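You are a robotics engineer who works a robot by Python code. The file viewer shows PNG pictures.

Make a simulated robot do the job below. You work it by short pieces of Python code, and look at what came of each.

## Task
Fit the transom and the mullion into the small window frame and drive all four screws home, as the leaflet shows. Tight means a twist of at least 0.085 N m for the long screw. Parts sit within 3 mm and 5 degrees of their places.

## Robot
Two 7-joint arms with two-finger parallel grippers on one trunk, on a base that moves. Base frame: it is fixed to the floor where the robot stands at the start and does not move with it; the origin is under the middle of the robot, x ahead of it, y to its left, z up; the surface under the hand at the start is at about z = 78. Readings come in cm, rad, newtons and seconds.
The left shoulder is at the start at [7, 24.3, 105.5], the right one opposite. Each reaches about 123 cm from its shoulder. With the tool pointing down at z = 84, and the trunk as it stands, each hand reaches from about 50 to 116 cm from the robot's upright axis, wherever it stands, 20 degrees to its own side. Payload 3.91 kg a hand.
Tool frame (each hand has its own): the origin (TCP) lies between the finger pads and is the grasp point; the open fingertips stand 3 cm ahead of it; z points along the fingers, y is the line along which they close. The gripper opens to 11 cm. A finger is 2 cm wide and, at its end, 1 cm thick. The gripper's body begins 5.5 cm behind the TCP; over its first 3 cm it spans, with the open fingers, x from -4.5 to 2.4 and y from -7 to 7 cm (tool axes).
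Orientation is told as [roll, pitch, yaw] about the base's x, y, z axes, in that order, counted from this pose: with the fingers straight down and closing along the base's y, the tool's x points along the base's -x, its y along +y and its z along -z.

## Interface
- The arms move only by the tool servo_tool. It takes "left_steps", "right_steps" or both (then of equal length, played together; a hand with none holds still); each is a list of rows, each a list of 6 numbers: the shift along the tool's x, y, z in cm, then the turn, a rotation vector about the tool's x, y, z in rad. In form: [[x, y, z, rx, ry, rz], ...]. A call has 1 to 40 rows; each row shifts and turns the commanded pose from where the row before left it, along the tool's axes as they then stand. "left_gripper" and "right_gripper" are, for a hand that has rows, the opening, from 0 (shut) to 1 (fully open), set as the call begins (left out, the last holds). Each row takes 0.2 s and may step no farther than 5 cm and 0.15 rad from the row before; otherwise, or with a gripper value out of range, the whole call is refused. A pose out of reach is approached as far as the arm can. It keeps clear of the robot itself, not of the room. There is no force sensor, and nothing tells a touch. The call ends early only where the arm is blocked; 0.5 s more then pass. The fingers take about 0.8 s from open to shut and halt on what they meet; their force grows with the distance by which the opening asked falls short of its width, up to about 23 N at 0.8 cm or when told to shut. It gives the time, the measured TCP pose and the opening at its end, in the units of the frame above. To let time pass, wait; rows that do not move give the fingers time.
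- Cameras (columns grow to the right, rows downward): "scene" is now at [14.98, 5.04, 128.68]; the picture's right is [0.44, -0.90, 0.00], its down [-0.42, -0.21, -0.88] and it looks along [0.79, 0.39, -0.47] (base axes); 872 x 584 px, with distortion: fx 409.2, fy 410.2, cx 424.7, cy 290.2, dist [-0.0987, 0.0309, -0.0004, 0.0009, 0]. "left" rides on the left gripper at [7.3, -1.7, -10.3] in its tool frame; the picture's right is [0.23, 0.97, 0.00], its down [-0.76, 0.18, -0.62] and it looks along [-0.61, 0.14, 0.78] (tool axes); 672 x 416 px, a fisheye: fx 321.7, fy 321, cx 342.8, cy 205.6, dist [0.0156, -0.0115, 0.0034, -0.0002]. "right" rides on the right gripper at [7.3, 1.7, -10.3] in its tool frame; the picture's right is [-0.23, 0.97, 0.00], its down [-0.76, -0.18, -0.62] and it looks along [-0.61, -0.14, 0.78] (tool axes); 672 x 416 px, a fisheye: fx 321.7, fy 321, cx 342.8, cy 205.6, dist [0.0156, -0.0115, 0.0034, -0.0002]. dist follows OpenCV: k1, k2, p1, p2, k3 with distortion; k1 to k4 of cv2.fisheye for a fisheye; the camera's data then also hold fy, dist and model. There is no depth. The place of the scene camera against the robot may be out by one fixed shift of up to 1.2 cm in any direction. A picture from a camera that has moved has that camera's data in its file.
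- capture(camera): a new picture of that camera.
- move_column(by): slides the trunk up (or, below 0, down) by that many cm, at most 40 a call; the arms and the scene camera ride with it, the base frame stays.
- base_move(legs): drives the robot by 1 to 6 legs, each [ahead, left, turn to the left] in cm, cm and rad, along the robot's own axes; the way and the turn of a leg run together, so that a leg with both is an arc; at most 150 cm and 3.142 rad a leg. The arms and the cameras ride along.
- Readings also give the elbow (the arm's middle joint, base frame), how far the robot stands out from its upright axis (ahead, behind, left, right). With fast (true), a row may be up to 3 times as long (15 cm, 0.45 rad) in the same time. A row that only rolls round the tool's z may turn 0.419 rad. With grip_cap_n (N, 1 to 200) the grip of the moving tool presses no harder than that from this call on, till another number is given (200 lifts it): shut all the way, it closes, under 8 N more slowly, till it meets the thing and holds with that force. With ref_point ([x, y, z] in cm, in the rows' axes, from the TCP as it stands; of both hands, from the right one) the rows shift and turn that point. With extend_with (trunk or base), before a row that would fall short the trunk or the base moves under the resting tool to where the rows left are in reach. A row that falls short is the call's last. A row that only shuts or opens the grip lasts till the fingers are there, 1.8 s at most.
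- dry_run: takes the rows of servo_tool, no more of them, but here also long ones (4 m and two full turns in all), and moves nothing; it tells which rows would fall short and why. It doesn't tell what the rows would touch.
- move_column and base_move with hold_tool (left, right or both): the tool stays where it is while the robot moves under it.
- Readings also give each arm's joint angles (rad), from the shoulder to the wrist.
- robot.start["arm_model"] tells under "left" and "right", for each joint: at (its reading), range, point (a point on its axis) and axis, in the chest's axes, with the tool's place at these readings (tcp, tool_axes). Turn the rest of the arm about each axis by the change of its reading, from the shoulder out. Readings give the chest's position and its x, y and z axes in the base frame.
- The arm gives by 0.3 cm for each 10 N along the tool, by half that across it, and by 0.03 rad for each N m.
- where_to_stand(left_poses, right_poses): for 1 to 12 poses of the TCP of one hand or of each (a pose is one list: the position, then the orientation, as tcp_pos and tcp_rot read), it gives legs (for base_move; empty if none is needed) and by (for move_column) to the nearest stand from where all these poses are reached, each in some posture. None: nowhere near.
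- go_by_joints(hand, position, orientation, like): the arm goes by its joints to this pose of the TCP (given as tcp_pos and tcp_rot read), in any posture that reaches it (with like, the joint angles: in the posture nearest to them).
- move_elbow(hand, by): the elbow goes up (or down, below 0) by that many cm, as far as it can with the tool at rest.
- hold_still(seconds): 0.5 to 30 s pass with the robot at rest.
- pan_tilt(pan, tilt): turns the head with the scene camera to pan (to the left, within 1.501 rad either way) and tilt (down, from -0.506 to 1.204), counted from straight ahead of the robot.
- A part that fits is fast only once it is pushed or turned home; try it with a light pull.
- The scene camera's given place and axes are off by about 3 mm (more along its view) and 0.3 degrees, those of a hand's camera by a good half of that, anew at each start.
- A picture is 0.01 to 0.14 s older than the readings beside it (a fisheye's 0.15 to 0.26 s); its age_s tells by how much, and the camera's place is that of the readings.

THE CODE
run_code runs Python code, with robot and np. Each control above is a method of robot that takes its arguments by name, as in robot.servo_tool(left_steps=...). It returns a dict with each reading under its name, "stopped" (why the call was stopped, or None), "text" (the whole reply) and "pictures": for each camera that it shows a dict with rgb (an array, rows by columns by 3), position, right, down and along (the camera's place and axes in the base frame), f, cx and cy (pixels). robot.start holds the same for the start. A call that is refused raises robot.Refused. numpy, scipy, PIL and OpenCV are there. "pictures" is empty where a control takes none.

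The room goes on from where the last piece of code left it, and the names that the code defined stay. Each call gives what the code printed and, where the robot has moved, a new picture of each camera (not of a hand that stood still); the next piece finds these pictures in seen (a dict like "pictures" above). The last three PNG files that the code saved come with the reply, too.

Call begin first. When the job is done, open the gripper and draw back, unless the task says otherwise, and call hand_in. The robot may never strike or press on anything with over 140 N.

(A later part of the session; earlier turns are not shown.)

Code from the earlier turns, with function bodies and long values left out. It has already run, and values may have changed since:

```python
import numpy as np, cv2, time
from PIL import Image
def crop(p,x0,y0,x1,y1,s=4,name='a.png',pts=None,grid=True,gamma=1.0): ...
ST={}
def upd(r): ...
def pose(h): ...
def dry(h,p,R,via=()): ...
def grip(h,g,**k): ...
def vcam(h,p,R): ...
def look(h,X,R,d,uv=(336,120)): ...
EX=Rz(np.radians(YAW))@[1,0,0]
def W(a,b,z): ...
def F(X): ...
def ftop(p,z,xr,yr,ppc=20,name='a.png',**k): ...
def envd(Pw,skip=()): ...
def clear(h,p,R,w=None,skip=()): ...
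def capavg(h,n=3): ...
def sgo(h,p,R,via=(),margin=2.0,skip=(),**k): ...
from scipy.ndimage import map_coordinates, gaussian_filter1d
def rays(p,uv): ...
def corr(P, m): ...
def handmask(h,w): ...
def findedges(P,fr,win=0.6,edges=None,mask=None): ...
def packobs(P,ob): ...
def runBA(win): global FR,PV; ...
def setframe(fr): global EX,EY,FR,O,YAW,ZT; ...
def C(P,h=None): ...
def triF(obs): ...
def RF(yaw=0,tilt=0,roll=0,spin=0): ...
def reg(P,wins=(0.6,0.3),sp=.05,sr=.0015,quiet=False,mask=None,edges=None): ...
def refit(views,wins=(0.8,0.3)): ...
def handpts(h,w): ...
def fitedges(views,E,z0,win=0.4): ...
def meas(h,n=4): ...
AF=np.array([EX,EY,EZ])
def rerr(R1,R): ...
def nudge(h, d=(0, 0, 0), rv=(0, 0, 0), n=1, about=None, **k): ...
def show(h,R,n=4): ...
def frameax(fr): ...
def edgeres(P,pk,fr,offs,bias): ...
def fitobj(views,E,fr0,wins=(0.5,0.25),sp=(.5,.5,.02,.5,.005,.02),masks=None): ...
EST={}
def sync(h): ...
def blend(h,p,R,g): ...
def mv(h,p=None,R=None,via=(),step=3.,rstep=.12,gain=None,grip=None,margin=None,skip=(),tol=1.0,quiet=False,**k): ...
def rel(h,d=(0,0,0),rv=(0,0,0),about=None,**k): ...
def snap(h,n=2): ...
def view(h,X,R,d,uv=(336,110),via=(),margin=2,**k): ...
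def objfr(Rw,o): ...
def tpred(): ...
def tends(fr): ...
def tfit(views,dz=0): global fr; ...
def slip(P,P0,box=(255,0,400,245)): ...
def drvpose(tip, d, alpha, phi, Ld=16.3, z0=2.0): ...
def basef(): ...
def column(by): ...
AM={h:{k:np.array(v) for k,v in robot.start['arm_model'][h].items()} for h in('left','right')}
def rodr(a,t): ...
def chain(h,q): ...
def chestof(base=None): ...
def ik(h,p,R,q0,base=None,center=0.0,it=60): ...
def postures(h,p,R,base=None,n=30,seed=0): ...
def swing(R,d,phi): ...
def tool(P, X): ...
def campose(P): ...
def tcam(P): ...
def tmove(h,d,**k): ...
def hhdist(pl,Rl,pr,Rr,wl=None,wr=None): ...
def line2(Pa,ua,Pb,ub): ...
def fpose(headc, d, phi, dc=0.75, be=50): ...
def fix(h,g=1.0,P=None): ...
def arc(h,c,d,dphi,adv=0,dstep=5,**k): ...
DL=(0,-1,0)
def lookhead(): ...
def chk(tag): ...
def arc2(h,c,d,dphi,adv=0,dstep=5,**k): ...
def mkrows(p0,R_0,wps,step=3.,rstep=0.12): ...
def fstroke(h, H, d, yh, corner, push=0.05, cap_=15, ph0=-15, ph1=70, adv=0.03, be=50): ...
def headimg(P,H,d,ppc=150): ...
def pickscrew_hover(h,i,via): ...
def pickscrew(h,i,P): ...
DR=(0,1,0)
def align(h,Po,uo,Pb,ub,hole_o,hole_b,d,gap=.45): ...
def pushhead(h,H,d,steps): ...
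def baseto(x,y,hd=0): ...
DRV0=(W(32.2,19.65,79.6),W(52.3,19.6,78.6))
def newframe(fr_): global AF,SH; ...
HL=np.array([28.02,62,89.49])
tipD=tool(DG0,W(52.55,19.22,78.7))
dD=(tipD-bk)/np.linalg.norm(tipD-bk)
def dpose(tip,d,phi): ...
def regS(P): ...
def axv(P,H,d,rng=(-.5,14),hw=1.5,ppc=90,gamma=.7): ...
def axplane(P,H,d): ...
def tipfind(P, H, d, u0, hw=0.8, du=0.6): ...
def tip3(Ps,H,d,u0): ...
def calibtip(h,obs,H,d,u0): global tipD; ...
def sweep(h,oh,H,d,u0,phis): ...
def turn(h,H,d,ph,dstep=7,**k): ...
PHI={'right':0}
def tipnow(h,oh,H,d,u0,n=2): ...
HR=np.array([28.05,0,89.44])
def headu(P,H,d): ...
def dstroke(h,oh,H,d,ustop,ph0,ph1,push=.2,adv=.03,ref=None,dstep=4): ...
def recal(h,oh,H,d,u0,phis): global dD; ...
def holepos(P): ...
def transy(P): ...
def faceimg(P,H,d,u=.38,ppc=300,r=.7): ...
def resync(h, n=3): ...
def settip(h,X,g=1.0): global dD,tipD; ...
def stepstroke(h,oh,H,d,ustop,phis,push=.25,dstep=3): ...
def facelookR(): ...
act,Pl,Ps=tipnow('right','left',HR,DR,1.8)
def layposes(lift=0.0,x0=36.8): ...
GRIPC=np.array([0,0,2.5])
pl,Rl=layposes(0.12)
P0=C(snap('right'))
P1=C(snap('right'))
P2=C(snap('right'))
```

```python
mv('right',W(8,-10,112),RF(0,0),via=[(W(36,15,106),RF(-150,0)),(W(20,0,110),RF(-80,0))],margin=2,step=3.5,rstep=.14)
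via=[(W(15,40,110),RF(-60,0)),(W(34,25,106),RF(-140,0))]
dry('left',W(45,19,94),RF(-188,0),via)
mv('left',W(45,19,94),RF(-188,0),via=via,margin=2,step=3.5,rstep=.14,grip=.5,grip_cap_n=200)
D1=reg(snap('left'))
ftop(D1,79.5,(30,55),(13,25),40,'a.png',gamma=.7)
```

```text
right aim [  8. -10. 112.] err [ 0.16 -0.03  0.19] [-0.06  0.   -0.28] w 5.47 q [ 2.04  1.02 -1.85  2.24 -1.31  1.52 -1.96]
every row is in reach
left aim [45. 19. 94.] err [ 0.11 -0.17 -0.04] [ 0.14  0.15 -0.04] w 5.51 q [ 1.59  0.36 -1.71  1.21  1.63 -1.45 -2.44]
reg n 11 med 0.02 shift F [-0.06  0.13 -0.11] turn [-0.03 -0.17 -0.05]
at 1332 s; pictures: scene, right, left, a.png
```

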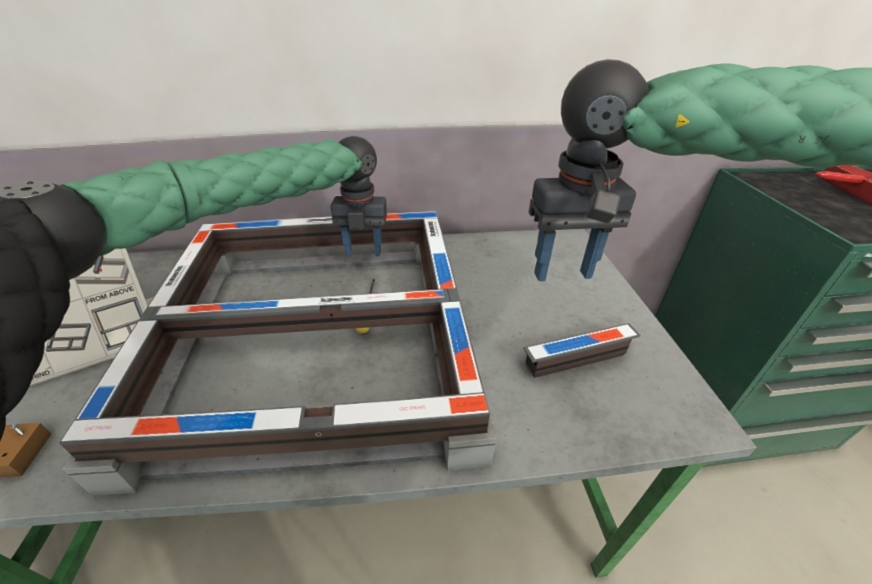

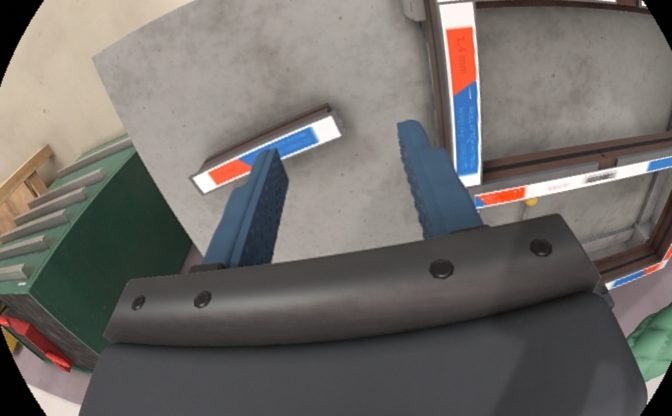

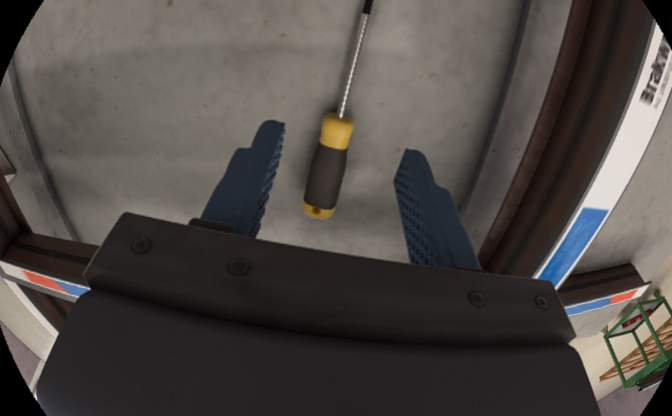

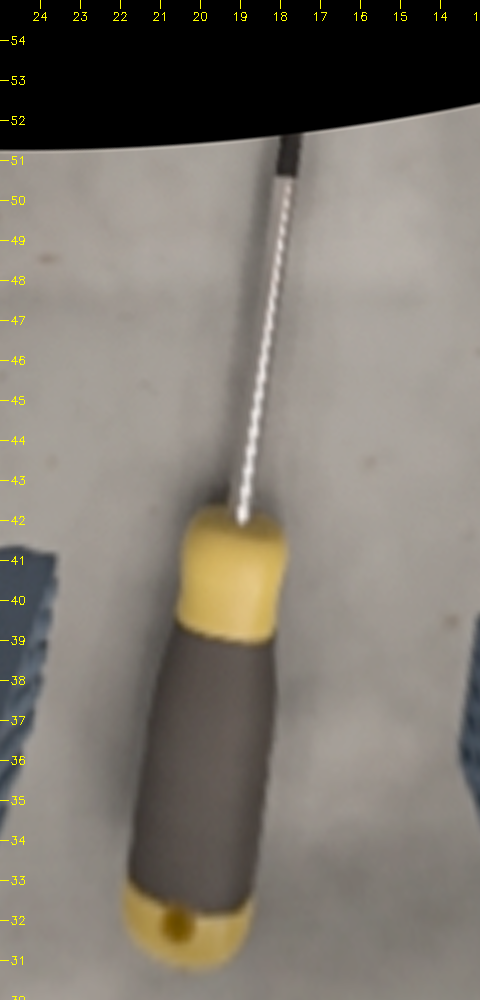

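```python
import inspect,types
fn={k:v for k,v in globals().items() if isinstance(v,types.FunctionType)}
ok=[];bad=[]
for k,v in fn.items():
    try: inspect.getsource(v);ok.append(k)
    except Exception as e: bad.append(k)
print('ok',ok);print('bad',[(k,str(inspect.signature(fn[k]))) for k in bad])
```

```text
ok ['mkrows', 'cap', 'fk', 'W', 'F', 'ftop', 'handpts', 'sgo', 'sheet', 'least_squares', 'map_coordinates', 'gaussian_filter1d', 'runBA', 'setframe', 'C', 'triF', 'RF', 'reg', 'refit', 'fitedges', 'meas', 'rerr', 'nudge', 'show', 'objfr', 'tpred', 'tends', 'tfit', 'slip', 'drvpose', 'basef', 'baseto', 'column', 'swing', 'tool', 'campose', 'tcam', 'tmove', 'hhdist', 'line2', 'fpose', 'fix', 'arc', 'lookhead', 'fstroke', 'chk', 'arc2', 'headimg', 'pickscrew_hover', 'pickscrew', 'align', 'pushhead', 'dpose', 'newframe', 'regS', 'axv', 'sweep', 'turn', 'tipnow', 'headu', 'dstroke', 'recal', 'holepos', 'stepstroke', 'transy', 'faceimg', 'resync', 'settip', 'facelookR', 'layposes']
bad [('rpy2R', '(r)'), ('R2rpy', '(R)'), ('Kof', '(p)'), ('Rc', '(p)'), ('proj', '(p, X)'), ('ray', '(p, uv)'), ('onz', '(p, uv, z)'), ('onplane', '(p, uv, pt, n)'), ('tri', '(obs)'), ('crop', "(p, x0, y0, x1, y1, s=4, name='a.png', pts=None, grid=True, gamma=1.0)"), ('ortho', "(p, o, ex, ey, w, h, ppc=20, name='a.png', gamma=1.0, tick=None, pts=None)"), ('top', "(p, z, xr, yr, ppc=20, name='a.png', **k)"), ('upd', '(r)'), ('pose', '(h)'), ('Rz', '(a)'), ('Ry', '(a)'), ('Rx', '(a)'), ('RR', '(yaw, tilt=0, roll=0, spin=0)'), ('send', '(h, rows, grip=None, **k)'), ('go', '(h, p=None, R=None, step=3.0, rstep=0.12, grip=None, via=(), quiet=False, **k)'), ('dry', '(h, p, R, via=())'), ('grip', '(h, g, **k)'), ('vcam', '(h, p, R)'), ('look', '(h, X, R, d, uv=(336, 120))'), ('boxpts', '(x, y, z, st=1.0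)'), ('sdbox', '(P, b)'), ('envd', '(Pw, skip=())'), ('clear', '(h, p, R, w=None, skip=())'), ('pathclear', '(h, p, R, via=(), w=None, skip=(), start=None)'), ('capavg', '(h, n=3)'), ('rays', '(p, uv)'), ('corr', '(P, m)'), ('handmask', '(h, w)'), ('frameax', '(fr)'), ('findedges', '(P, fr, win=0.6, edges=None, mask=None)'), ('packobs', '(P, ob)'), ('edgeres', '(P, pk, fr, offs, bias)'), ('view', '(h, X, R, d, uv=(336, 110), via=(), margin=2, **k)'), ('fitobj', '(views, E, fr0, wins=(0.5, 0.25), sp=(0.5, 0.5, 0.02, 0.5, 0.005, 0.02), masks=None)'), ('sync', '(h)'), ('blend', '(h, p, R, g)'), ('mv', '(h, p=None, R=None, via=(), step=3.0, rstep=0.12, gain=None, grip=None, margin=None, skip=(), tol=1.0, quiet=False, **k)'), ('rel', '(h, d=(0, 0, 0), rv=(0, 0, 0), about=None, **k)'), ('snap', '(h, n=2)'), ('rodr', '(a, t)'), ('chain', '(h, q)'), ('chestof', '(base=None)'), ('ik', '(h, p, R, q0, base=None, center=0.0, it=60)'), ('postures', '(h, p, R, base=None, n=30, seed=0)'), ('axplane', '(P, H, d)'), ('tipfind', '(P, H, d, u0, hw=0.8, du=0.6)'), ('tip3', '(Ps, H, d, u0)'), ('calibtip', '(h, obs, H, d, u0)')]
at 1332 s; pictures: none, as the robot has not moved
```

```python
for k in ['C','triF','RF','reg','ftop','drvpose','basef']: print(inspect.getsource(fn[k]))
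P=reg(snap('left',2));D1=P
Image.fromarray(P['rgb']).save('b.png')
ftop(P,79.6,(29,55),(14,25),36,'a.png',gamma=.8)
print(basef(),F(pose('left')[0]),np.round(ST['left_joint angles'],2))
```

```text
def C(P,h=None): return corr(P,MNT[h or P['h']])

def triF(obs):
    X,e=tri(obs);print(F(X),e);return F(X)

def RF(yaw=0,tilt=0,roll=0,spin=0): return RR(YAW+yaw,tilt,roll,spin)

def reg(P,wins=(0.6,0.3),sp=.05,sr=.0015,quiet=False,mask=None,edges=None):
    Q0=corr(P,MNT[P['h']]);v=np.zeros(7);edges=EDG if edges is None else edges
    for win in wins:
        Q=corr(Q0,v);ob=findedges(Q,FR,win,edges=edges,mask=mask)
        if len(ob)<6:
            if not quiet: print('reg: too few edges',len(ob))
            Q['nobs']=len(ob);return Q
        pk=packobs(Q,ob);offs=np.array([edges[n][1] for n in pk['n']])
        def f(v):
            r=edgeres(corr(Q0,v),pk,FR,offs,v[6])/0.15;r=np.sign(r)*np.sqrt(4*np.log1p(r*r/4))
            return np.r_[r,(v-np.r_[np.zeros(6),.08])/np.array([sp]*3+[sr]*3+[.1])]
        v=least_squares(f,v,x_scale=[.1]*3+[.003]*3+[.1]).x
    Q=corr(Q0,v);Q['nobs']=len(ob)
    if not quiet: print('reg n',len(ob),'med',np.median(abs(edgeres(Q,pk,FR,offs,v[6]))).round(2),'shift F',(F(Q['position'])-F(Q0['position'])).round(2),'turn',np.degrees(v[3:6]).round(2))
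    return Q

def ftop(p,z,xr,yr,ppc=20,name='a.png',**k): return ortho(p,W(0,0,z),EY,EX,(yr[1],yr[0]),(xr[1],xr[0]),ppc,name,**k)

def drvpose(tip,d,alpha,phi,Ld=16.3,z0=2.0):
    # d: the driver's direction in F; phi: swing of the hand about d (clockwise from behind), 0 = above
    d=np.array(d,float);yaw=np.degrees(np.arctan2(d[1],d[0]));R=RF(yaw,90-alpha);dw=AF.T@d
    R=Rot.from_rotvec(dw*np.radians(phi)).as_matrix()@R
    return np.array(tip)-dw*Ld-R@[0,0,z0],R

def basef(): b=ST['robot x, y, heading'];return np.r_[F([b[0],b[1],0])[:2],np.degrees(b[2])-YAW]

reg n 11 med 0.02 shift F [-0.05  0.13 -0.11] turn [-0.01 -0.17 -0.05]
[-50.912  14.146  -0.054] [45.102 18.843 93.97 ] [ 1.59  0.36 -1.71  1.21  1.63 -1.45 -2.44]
at 1332 s; pictures: scene, b.png, a.png
```

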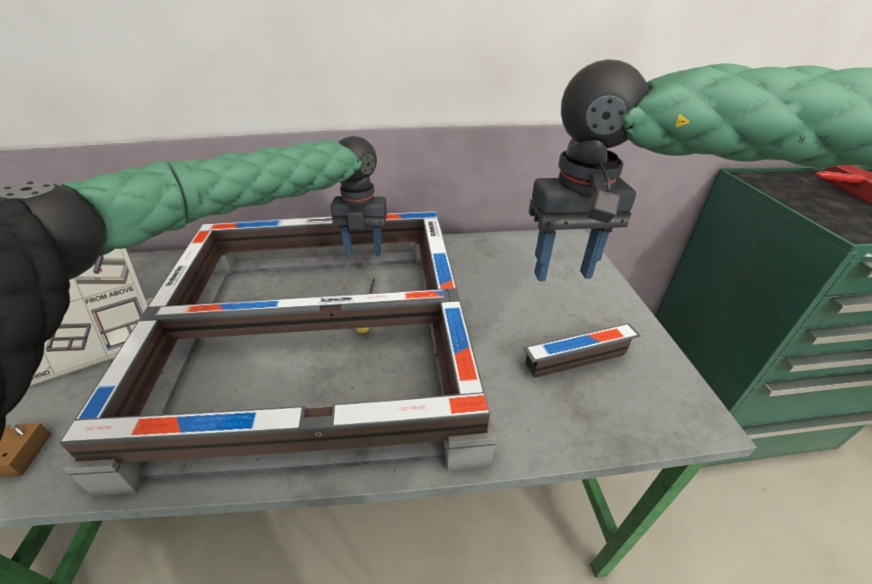

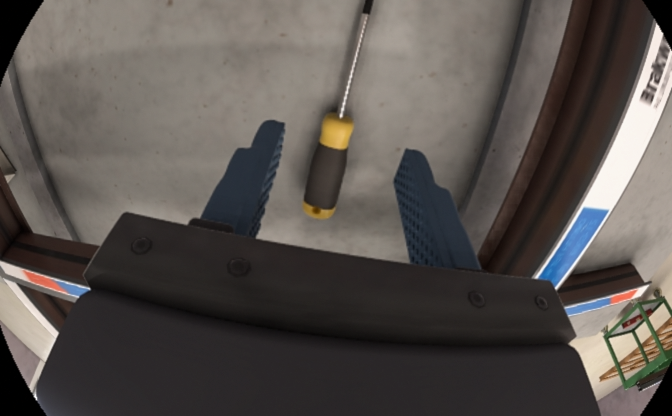

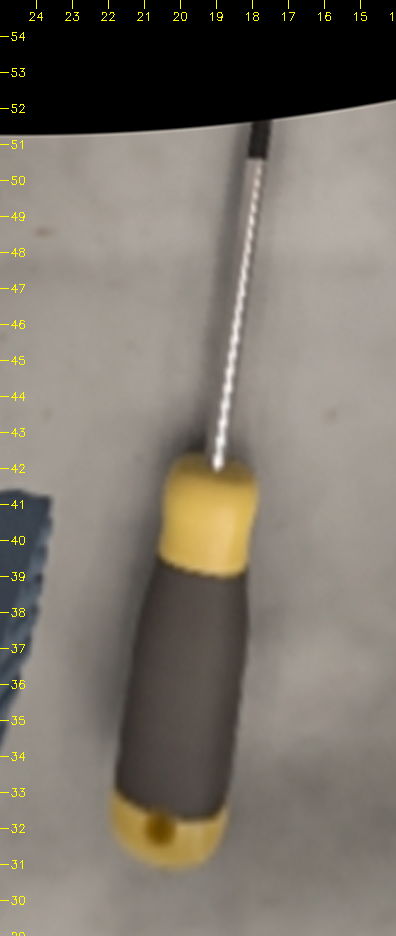

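```python
Rg=RF(-187.9,5);gp=W(36.1,19.83,79.6);pg=gp-Rg@[0,0,1.55]
print(F(pg),clear('left',pg,Rg,5.5),clear('left',pg,Rg,5.5,skip=('table',)))
P,e,er=fix('left',.7,P);print(e,er)
mv('left',pg+[0,0,5],Rg,via=[(pg+[0,0,13],Rg)],margin=.9,step=1.5,gain=0)
P=reg(snap('left',2));p,R=campose(P);print(AF@(p-EST['left'][0]),rerr(R,EST['left'][1]))
Image.fromarray(P['rgb']).save('b.png')
ftop(P,79.6,(29,55),(14,25),36,'a.png',gamma=.8,pts=[(19.83,36.1)])
```

```text
[36.234 19.811 81.144] [(-0.0, 'finger', 'table'), (1.5, 'body', 'trans'), (3.1, 'wrist', 'trans'), (10.5, 'cam', 'table')] [(1.5, 'body', 'trans'), (3.1, 'wrist', 'trans'), (4.9, 'finger', 'trans'), (12.3, 'cam', 'trans')]
[-0.07  0.   -0.13] [ 0.29  0.   -0.12]
left aim [36.23 19.81 86.14] err [ 0.08 -0.04  0.09] [-0.14 -0.17 -0.07] w 5.51 q [ 1.51  0.45 -1.74  1.42  1.6  -1.42 -2.31]
reg: too few edges 0
[ 0.031 -0.193  0.053] [-0.068 -0.392 -0.084]
at 1336 s; pictures: scene, left, b.png, a.png
```

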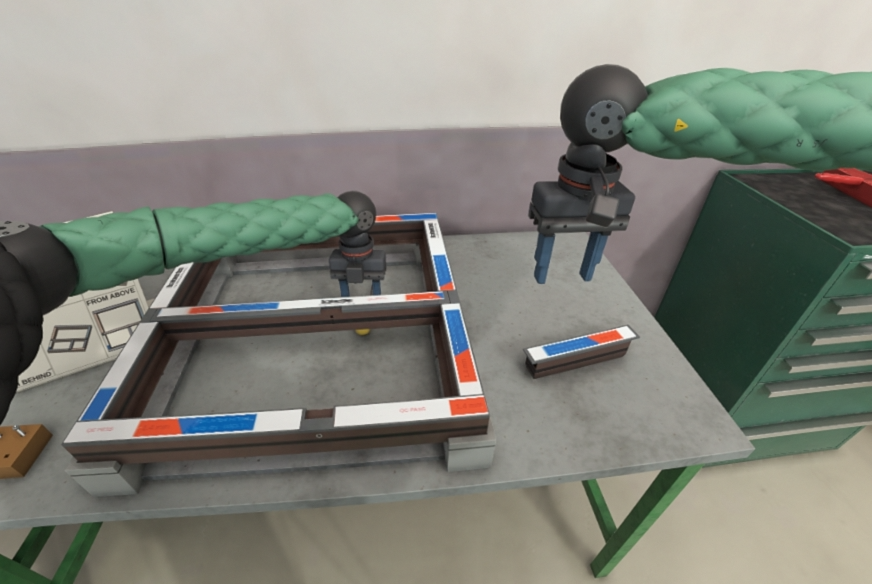

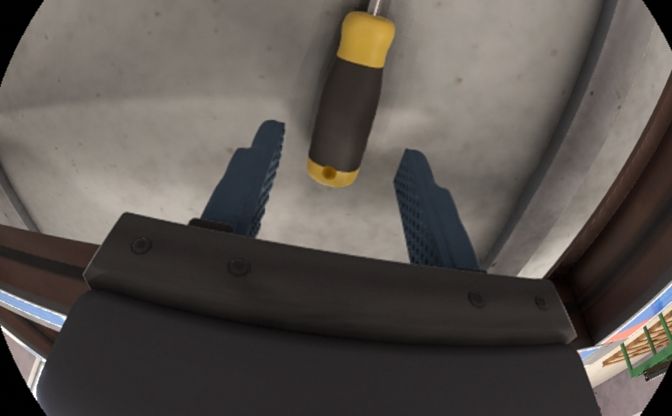

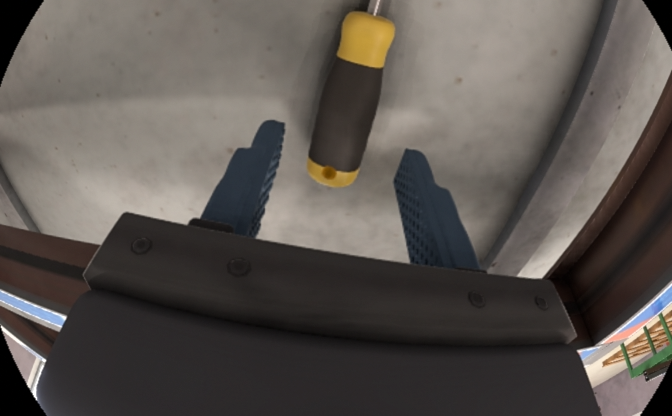

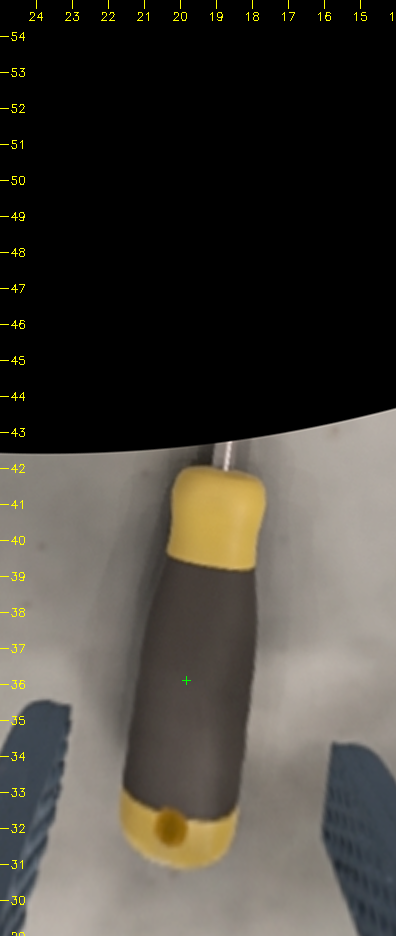

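```python
rel('left',(0,0,-3.9),step=1);rel('left',(0,0,-1.0),step=.4)
Pa=C(snap('left',1))
grip('left',0.0,grip_cap_n=22);grip('left',0.0,grip_cap_n=200)
Pb=C(snap('left',2));pm,Rm=pose('left');print(AF@(pm-EST['left'][0]),rerr(Rm,EST['left'][1]))
tipD_R=tipD.copy()
p,R=EST['left'];tipD=R.T@(W(52.1,17.6,78.7)-p);GRIPC=R.T@(W(36.2,19.81,79.6)-p);v=tipD-GRIPC;dD=v/np.linalg.norm(v);print(tipD,GRIPC,dD)
rel('left',(0,0,1),step=.4);rel('left',(1.5,0,5),step=1)
DGL=C(snap('left',2));print(ST['left_grip_width'])
Image.fromarray(np.hstack([crop(q,240,0,460,270,2,None,gamma=.7) for q in(Pa,Pb,DGL)])).save('a.png')
```

```text
left aim [36.23 19.81 82.24] err [ 0.15 -0.1   0.04] [-0.14 -0.17 -0.07] w 5.51 q [ 1.47  0.44 -1.75  1.4   1.57 -1.39 -2.32]
left aim [36.23 19.81 81.24] err [ 0.24 -0.11 -0.03] [-0.14 -0.17 -0.07] w 5.51 q [ 1.46  0.44 -1.75  1.39  1.56 -1.38 -2.32]
left width 3.24
left width 3.24
[ 0.045 -0.136  0.036] [-0.502 -0.293  0.012]
[16.18   0.01   1.138] [0.11  0.006 1.641] [ 1.     0.    -0.031]
left aim [36.23 19.81 82.24] err [ 0.01 -0.01  0.05] [-0.52 -0.    0.13] w 3.24 q [ 1.46  0.44 -1.75  1.4   1.57 -1.38 -2.32]
left aim [37.73 19.81 87.24] err [-0.02 -0.2   0.09] [-0.41 -0.07  0.29] w 3.24 q [ 1.51  0.44 -1.72  1.38  1.61 -1.43 -2.34]
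3.24
at 1344 s; pictures: scene, left, a.png
```

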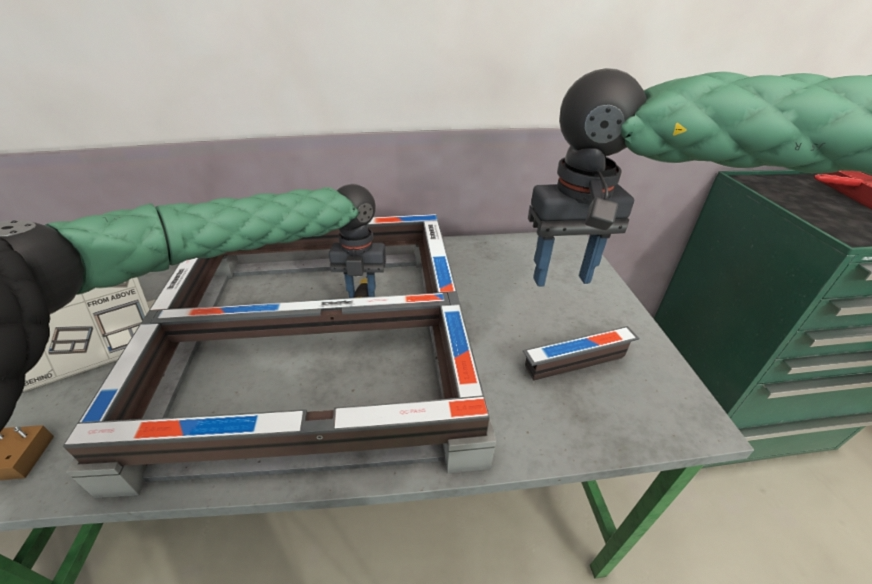

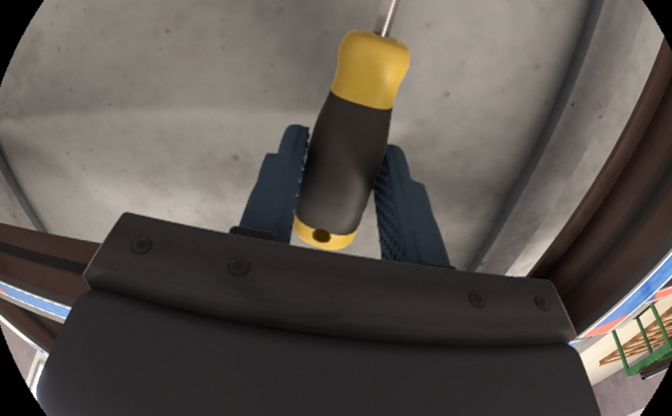

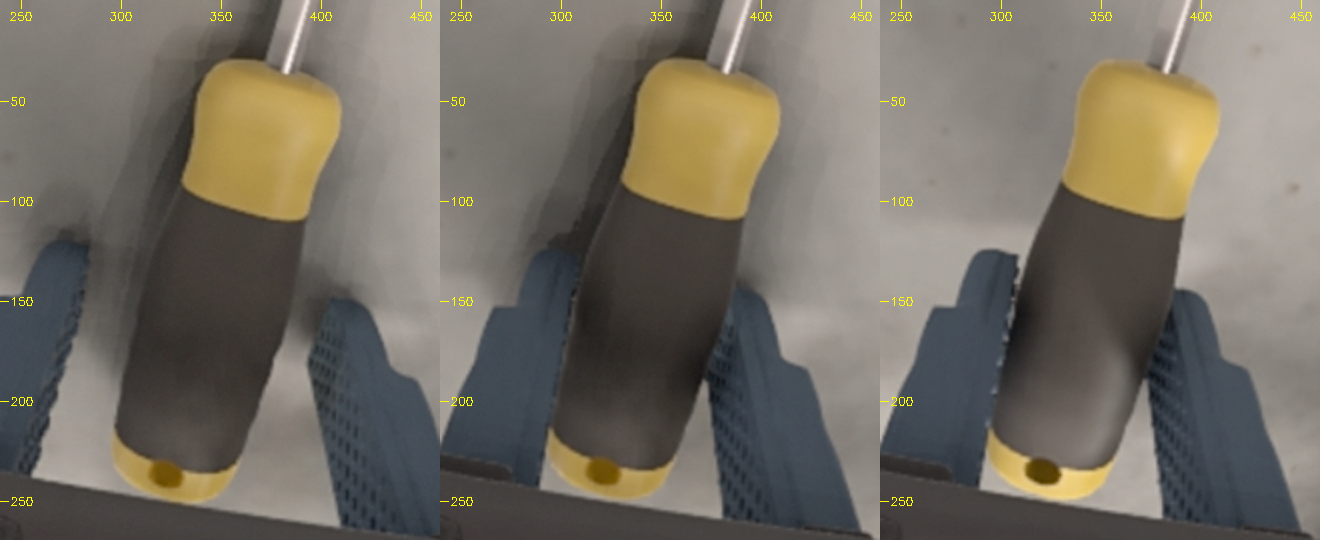

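```python
rel('left',(0,0,20),step=2)
p0=EST['left'][0];p1=W(28,30,110)
via=[(p0+(p1-p0)*(i/8),RF(-188+278*i/8,3)) for i in range(1,8)]
mv('left',p1,RF(90,0),via=via,margin=5,rstep=.14)
print(F(pose('right')[0]),hhdist(*pose('left'),*pose('right')))
P=C(snap('left',1));DPTS=[(340,95),(388,105),(322,235)];print(slip(P,DGL,DPTS))
baseto(-58,58)
```

```text
left aim [ 37.73  19.81 107.24] err [-0.    0.1   0.07] [-0.43 -0.19  0.18] w 3.24 q [ 1.7   0.46 -1.64  1.41  1.75 -1.63 -2.32]
left aim [ 28.  30. 110.] err [-0.14  0.12  0.06] [-0.29 -0.17  0.13] w 3.24 q [ 1.98  0.7  -1.93  1.78  1.85 -1.42  2.57]
[  8.183 -10.248 112.07 ] [(28.1, 'cam', 'body'), (29.7, 'cam', 'wrist')]
[array([4.82, 2.  ]), array([-0.35,  0.48]), array([ 0.73, -0.04])]
base [-58.158  57.598   0.347] L [ 20.799  74.422 109.9  ] R [  1.128  33.929 112.02 ]
at 1358 s; pictures: scene, right, left
```

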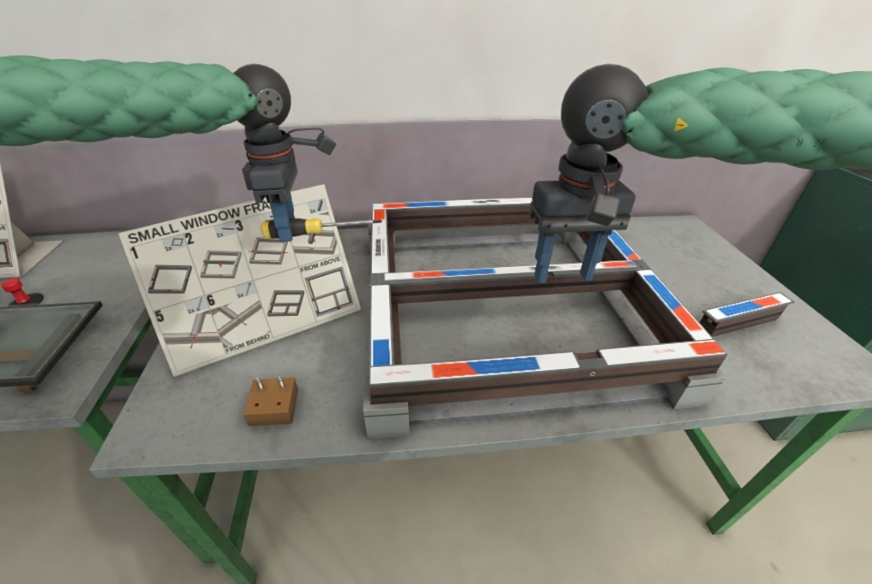

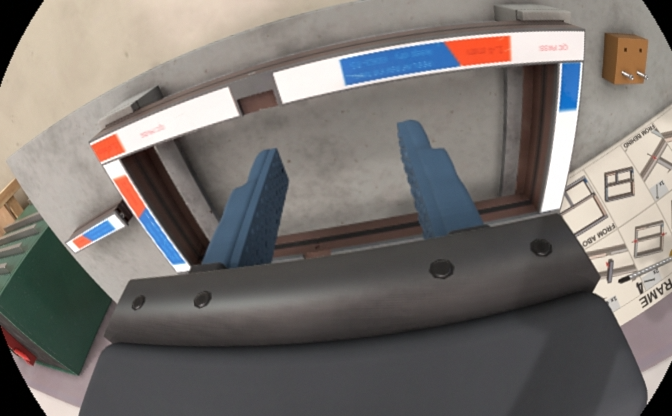

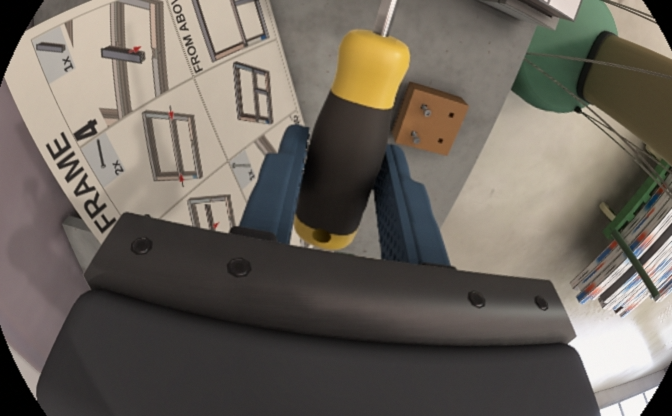

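```python
def drvclear(p,R,skip=()):
    b=GRIPC-dD*4.7;pts=np.array([b+dD*t for t in np.arange(1.2,10,1)]);d=envd(pts@R.T+p,skip);k=min(d,key=d.get);return round(d[k]-1.65,1),k
Ro=RF(-90,-15);OBSL=(look('right',W(*HL),Ro,23,(336,70)),Ro)
print('obs',F(OBSL[0]),F(vcam('right',*OBSL)['position']),clear('right',*OBSL)[:2])
q=ST['left_joint angles']
for ph in(0,-10,-20,-30,0,20,40,60,70,80):
    p,R=dpose(HL-DL*1.2,DL,ph);q,e,m,el=ik('left',p,R,q)
    print(ph,F(p).round(1),clear('left',p,R)[:2],drvclear(p,R),hhdist(p,R,*OBSL)[0],q.round(2),round(e,2),el.round(0))
print(ik('right',*OBSL,ST['right_joint angles']),AM['left']['range'])
```

```text
obs [ 28.09   57.26  100.507] [ 29.762  61.545 112.419] [(6.3, 'finger', 'trans'), (13.6, 'body', 'trans')]
Traceback (most recent call last):
  File "code105", line 8, in <module>
    p,R=dpose(HL-DL*1.2,DL,ph);q,e,m,el=ik('left',p,R,q)
                 ~~^~~~
TypeError: can't multiply sequence by non-int of type 'float'
at 1358 s; pictures: none, as the robot has not moved
```

```python
DL=np.array(DL,float);HL=np.array(HL,float);print(HL,DL)
q=ST['left_joint angles']
for ph in(0,-10,-20,-30,0,20,40,60,70,80):
    p,R=dpose(HL-DL*1.2,DL,ph);q,e,m,el=ik('left',p,R,q)
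    print(ph,F(p).round(1),clear('left',p,R)[:2],drvclear(p,R),hhdist(p,R,*OBSL)[0],q.round(2),round(e,2),el.round(0))
print(ik('right',*OBSL,ST['right_joint angles']),AM['left']['range'])
```

```text
[28.02 62.   89.49] [ 0. -1.  0.]
0 [28.  79.3 91.1] [(1.3, 'finger', 'leaflet'), (2.0, 'body', 'leaflet')] (np.float64(1.5), 'leaflet') (7.6, 'cam', 'cam') [ 1.75  0.65 -2.02  1.56  1.71 -1.25  2.43] 0.0 [ -6. 112. 126.]
-10 [28.3 79.3 91.1] [(0.5, 'body', 'leaflet'), (1.3, 'finger', 'leaflet')] (np.float64(1.5), 'leaflet') (7.8, 'wrist', 'cam') [ 1.73  0.6  -2.01  1.45  1.86 -1.38  2.33] 0.0 [ -4. 110. 126.]
-20 [28.6 79.3 91. ] [(-0.5, 'body', 'leaflet'), (1.4, 'finger', 'leaflet')] (np.float64(1.5), 'leaflet') (8.7, 'wrist', 'cam') [ 1.7   0.55 -2.01  1.34  1.98 -1.53  2.25] 0.0 [ -3. 107. 124.]
-30 [28.8 79.3 90.9] [(-0.7, 'wrist', 'leaflet'), (-0.5, 'body', 'leaflet')] (np.float64(1.5), 'leaflet') (9.3, 'cam', 'finger') [ 1.67  0.5  -2.    1.21  2.08 -1.68  2.18] 0.0 [ -2. 105. 123.]
0 [28.  79.3 91.1] [(1.3, 'finger', 'leaflet'), (2.0, 'body', 'leaflet')] (np.float64(1.5), 'leaflet') (7.6, 'cam', 'cam') [ 1.78  0.64 -2.06  1.56  1.73 -1.23  2.42] 0.0 [ -6. 111. 127.]
20 [27.5 79.3 91. ] [(1.6, 'finger', 'leaflet'), (5.0, 'body', 'leaflet')] (np.float64(1.5), 'leaflet') (8.5, 'cam', 'cam') [ 1.83  0.7  -2.13  1.75  1.35 -1.    2.72] 0.0 [ -8. 114. 129.]
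40 [27.  79.3 90.8] [(2.1, 'finger', 'leaflet'), (7.7, 'body', 'leaflet')] (np.float64(1.5), 'leaflet') (9.2, 'cam', 'finger') [ 1.68  0.8  -1.99  1.89  0.78 -1.02  3.  ] 0.0 [-11. 118. 123.]
60 [26.6 79.3 90.3] [(2.7, 'finger', 'leaflet'), (7.5, 'cam', 'lj')] (np.float64(1.5), 'leaflet') (10.2, 'cam', 'finger') [ 1.21  0.88 -1.51  1.97  0.22 -1.13  3.  ] 0.0 [-16. 121. 107.]
70 [26.5 79.3 90.1] [(2.3, 'finger', 'leaflet'), (5.6, 'wrist', 'scr')] (np.float64(1.5), 'leaflet') (11.1, 'cam', 'finger') [ 1.    0.87 -1.32  1.98 -0.04 -1.11  3.  ] 0.0 [-18. 121. 100.]
80 [26.4 79.3 89.8] [(2.0, 'finger', 'leaflet'), (2.7, 'wrist', 'scr')] (np.float64(1.5), 'leaflet') (12.0, 'cam', 'finger') [ 0.79  0.82 -1.13  1.96 -0.31 -1.05  3.  ] 0.0 [-22. 119.  93.]
(array([ 1.804,  0.446, -1.927,  1.515, -1.193,  1.121, -0.614]), np.float64(3.947513559916756e-08), np.float64(0.638846945956264), array([ -0.969,  12.998, 129.53 ])) [[-1.152  2.967]
 [-0.401  2.566]
 [-2.566  2.566]
 [ 0.035  2.513]
 [-2.862  2.862]
 [-2.007  2.007]
 [-3.002  3.002]]
at 1358 s; pictures: none, as the robot has not moved
```

```python
PHI['left']=10
Hc=HL+[-4,0,0]
p,R=dpose(Hc-DL*2.5,DL,10)
mv('left',p,R,via=[(W(21,81,108),R),(p+[-1,0,8],R)],margin=2.5,step=2)
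mv('right',*OBSL,via=[(W(20,45,112),RF(-50,-8))],margin=4,step=2.5)
upd(robot.pan_tilt(pan=0.1,tilt=0.5))
Po=reg(snap('right',2));Ps=regS(snap('scene',2))
p,R=EST['left'];X=p+R@tipD
Image.fromarray(np.vstack([axv(Po,Hc,DL,(-1,11),1.5,90),axv(Ps,Hc,DL,(-1,11),1.5,90)])).save('a.png')
print(tip3((Po,Ps),Hc,DL,2.5)[1])
```

```text
left aim [23.74 80.64 91.11] err [-0.04  0.06 -0.09] [-0.21  0.03 -0.08] w 3.24 q [ 1.79  0.76 -2.05  1.79  1.48 -1.15  2.62]
right aim [ 28.09  57.26 100.51] err [ 0.11  0.34 -0.05] [-0.27 -0.22 -0.01] w 5.47 q [ 1.82  0.46 -1.94  1.54 -1.19  1.1  -0.61]
reg n 63 med 0.05 shift F [-0.1   0.16 -0.03] turn [-0.06 -0.02 -0.01]
[array([-0.12,  2.93]), array([-0.42,  3.03])]
at 1368 s; pictures: scene, right, left, a.png
```

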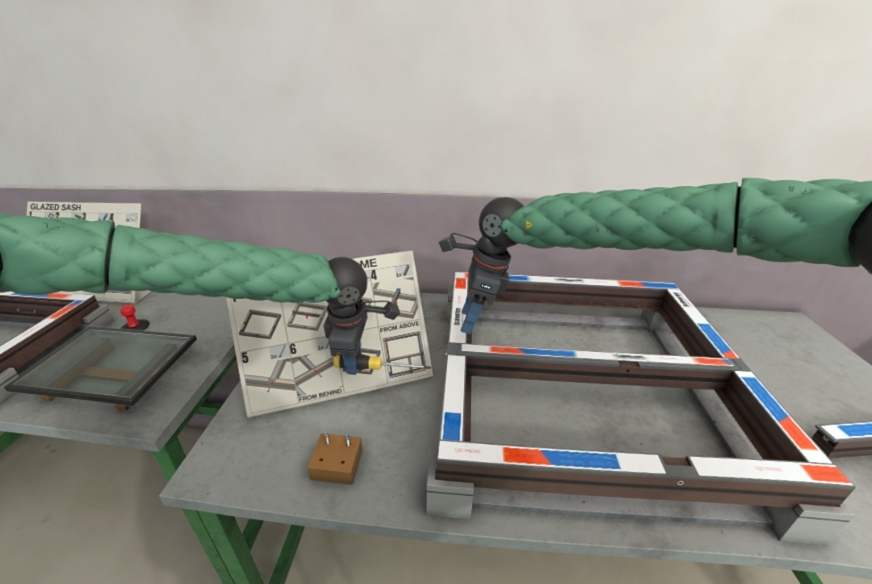

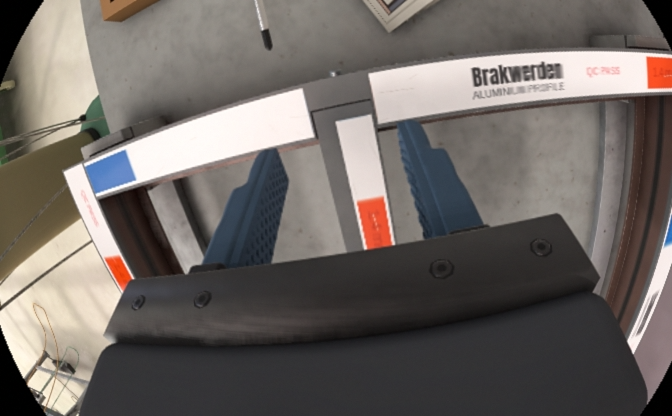

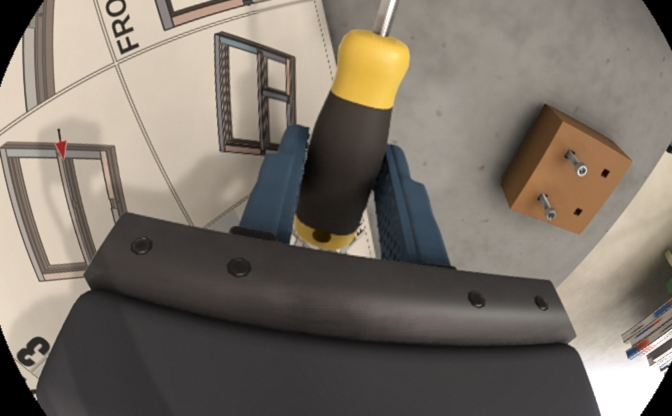

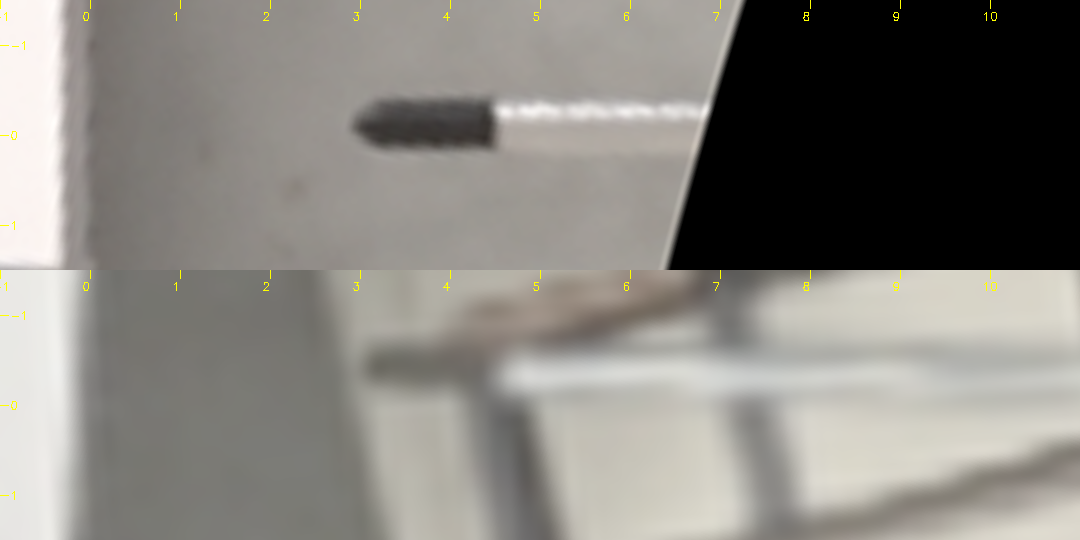

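```python
X,rs=tip3((Po,Ps),Hc,DL,2.9);print(F(X)-Hc)
settip('left',X,1.0)
OBSL=(OBSL[0]+AF.T@[-1.2,1.8,-1],Ro);mv('right',*OBSL,margin=3)
resync('left',2)
obs=sweep('left','right',Hc,DL,1.3,(0,30,60,30));v=tipD-GRIPC;dD=v/np.linalg.norm(v);print(tipD,dD,np.round(ST['left_joint angles'],2),F(ST['left_elbow']))
Image.fromarray(np.vstack([np.hstack([axv(o[0][0],Hc,DL,(-.5,5.5),1,100),axv(o[0][1],Hc,DL,(-.5,5.5),1,100)]) for o in obs])).save('a.png')
```

```text
[-0.219  2.932 -0.361]
right aim [26.89 59.06 99.51] err [0.03 0.05 0.  ] [-0.33 -0.11  0.08] w 5.47 q [ 1.83  0.44 -1.96  1.56 -1.19  1.07 -0.58]
resync [-0.11  0.07  0.  ] [-0.17  0.03 -0.06]
  tip off [ 0.02 -0.19 -0.1 ] [array([0.04, 1.11]), array([-0.07,  1.12])]
  tip off [ 0.18 -0.1   0.08] [array([0.16, 1.2 ]), array([0.18, 1.17])]
  tip off [ 0.15 -0.13  0.12] [array([0.12, 1.17]), array([0.19, 1.16])]
  tip off [ 0.1  -0.2   0.08] [array([0.08, 1.1 ]), array([0.12, 1.15])]
tool corr [ 0.16 -0.14  0.19] hand corr [-0.09 -0.    0.12] res [-0.03 -0.04 -0.04  0.04  0.06  0.04 -0.    0.02 -0.03 -0.02 -0.05  0.04]
[15.941  0.112  1.645] [1.    0.007 0.   ] [ 1.17  0.84 -1.29  1.95  0.84 -1.39  2.67] [-14.995 120.323 105.57 ]
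at 1381 s; pictures: scene, right, left, a.png
```

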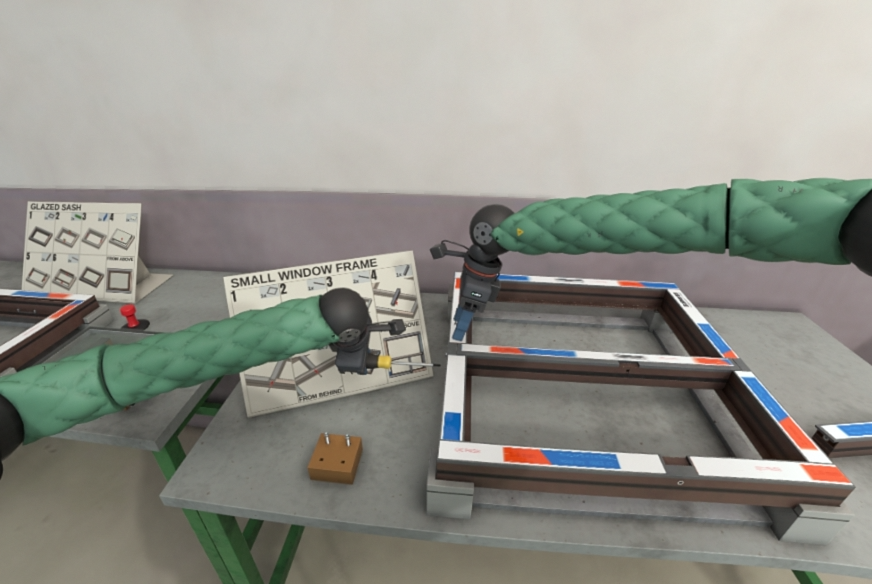

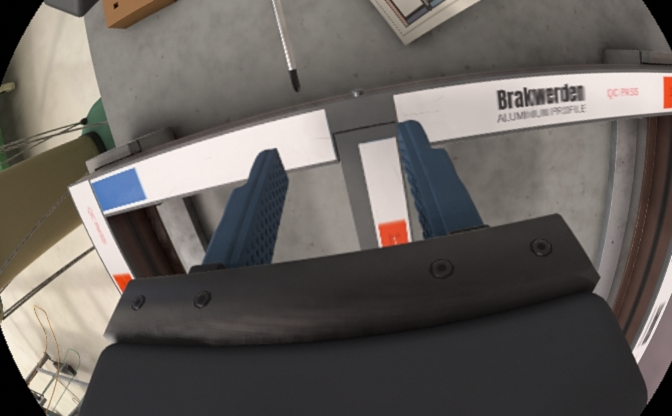

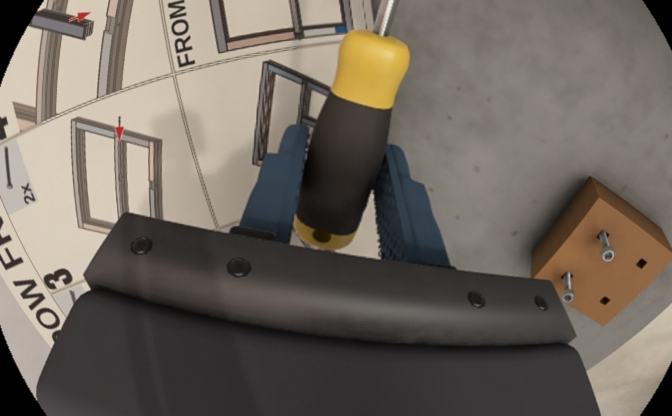

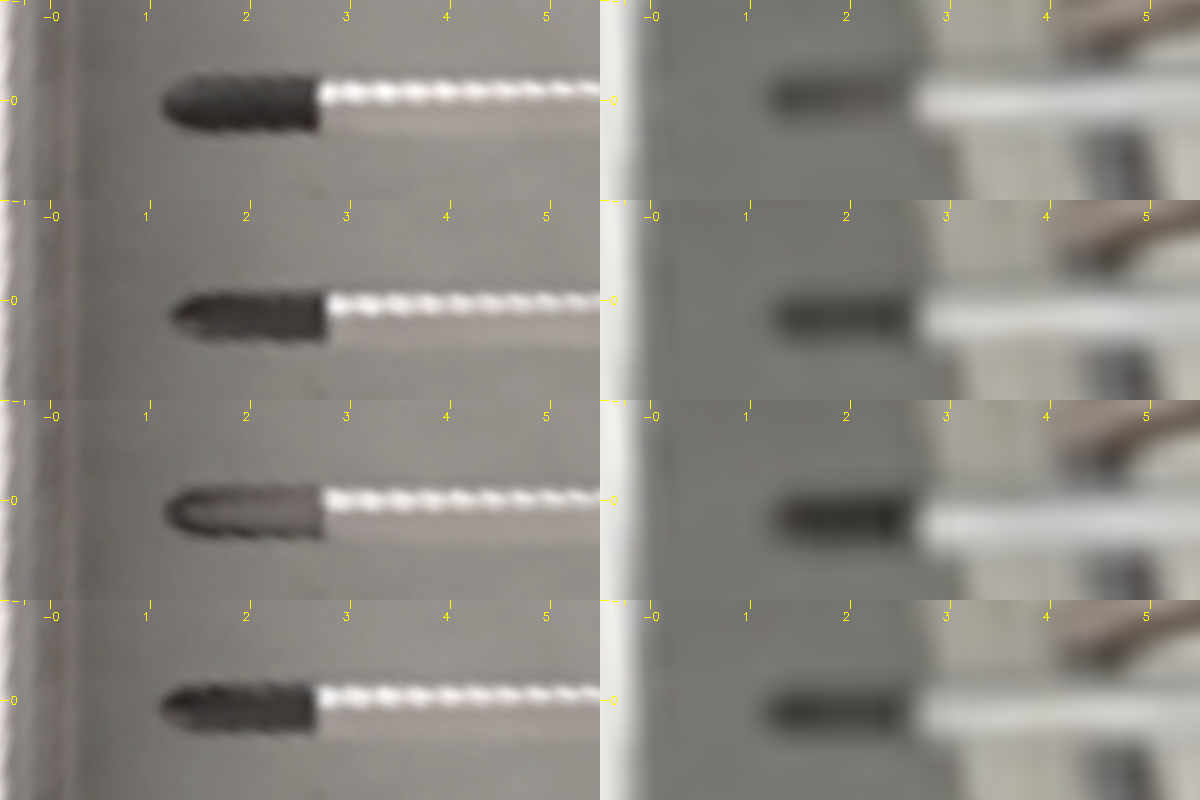

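```python
def holepos(P):
    return crop(P,283,205,368,262,4,None,grid=False,gamma=.7) if P['h']=='left' else crop(P,315,205,400,262,4,None,grid=False,gamma=.7)
def hang(P,a=(302,230),b=(346,241)):
    t=np.linspace(0,1,177);im=P['rgb'][...,0].astype(float)
    pr=np.mean([map_coordinates(im,[a[1]+(b[1]-a[1])*t+k,a[0]+(b[0]-a[0])*t],order=1) for k in(0,1,2)],0)
    pr=gaussian_filter1d(pr,2);i=20+np.argmin(pr[20:-20]);L=pr[:i].max();Rr=pr[i:].max()
    l=i
    while pr[l]<(pr[i]+L)/2: l-=1
    r=i
    while pr[r]<(pr[i]+Rr)/2: r+=1
    return round(a[0]+(b[0]-a[0])*(t[l]+t[r])/2,1),round((t[r]-t[l])*(b[0]-a[0]),1)
print(hang(DGL),hang(C(snap('left',1))))
for ph,u in((-10,.9),(-10,.6),(-13,.6),(-15,.6),(-13,0),(80,0),(84,0)):
    p,R=dpose(HL-DL*u,DL,ph);print(ph,u,clear('left',p,R)[:2],drvclear(p,R),hhdist(p,R,*OBSL)[0])
mv('left',*dpose(HL-DL*1.0,DL,30),gain=0,step=1,margin=1)
act,Pl,Ps=tipnow('left','right',HL,DL,1.0,3);print(headu(Pl,HL,DL))
Image.fromarray(np.vstack([axv(Pl,HL,DL,(-.5,4),1,200),axv(Ps,HL,DL,(-.5,4),1,200)])).save('a.png')
```

```text
(np.float64(321.1), np.float64(17.8)) (np.float64(321.0), np.float64(18.5))
-10 0.9 [(0.6, 'body', 'leaflet'), (1.5, 'finger', 'leaflet')] (np.float64(1.7), 'leaflet') (6.1, 'wrist', 'cam')
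-10 0.6 [(0.7, 'body', 'leaflet'), (1.6, 'finger', 'leaflet')] (np.float64(1.8), 'leaflet') (5.8, 'wrist', 'cam')
-13 0.6 [(0.3, 'body', 'leaflet'), (1.7, 'finger', 'leaflet')] (np.float64(1.8), 'leaflet') (6.1, 'wrist', 'cam')
-15 0.6 [(-0.0, 'body', 'leaflet'), (1.7, 'finger', 'leaflet')] (np.float64(1.8), 'leaflet') (6.4, 'wrist', 'cam')
-13 0 [(0.5, 'body', 'leaflet'), (1.9, 'finger', 'leaflet')] (np.float64(2.1), 'leaflet') (5.6, 'wrist', 'cam')
80 0 [(2.5, 'finger', 'leaflet'), (2.7, 'wrist', 'scr')] (np.float64(2.1), 'leaflet') (9.0, 'cam', 'finger')
84 0 [(1.5, 'wrist', 'scr'), (2.4, 'finger', 'leaflet')] (np.float64(2.1), 'leaflet') (9.5, 'cam', 'finger')
left aim [27.2  78.94 90.91] err [ 0.11 -0.09 -0.13] [-0.08 -0.2   0.38] w 3.24 q [ 1.19  0.8  -1.29  1.85  0.86 -1.35  2.62]
  phi 30 aim u 1.00 is u 1.00 across [0.05 0.   0.04]
(np.float64(-0.04), np.float64(0.22))
at 1384 s; pictures: scene, left, a.png
```

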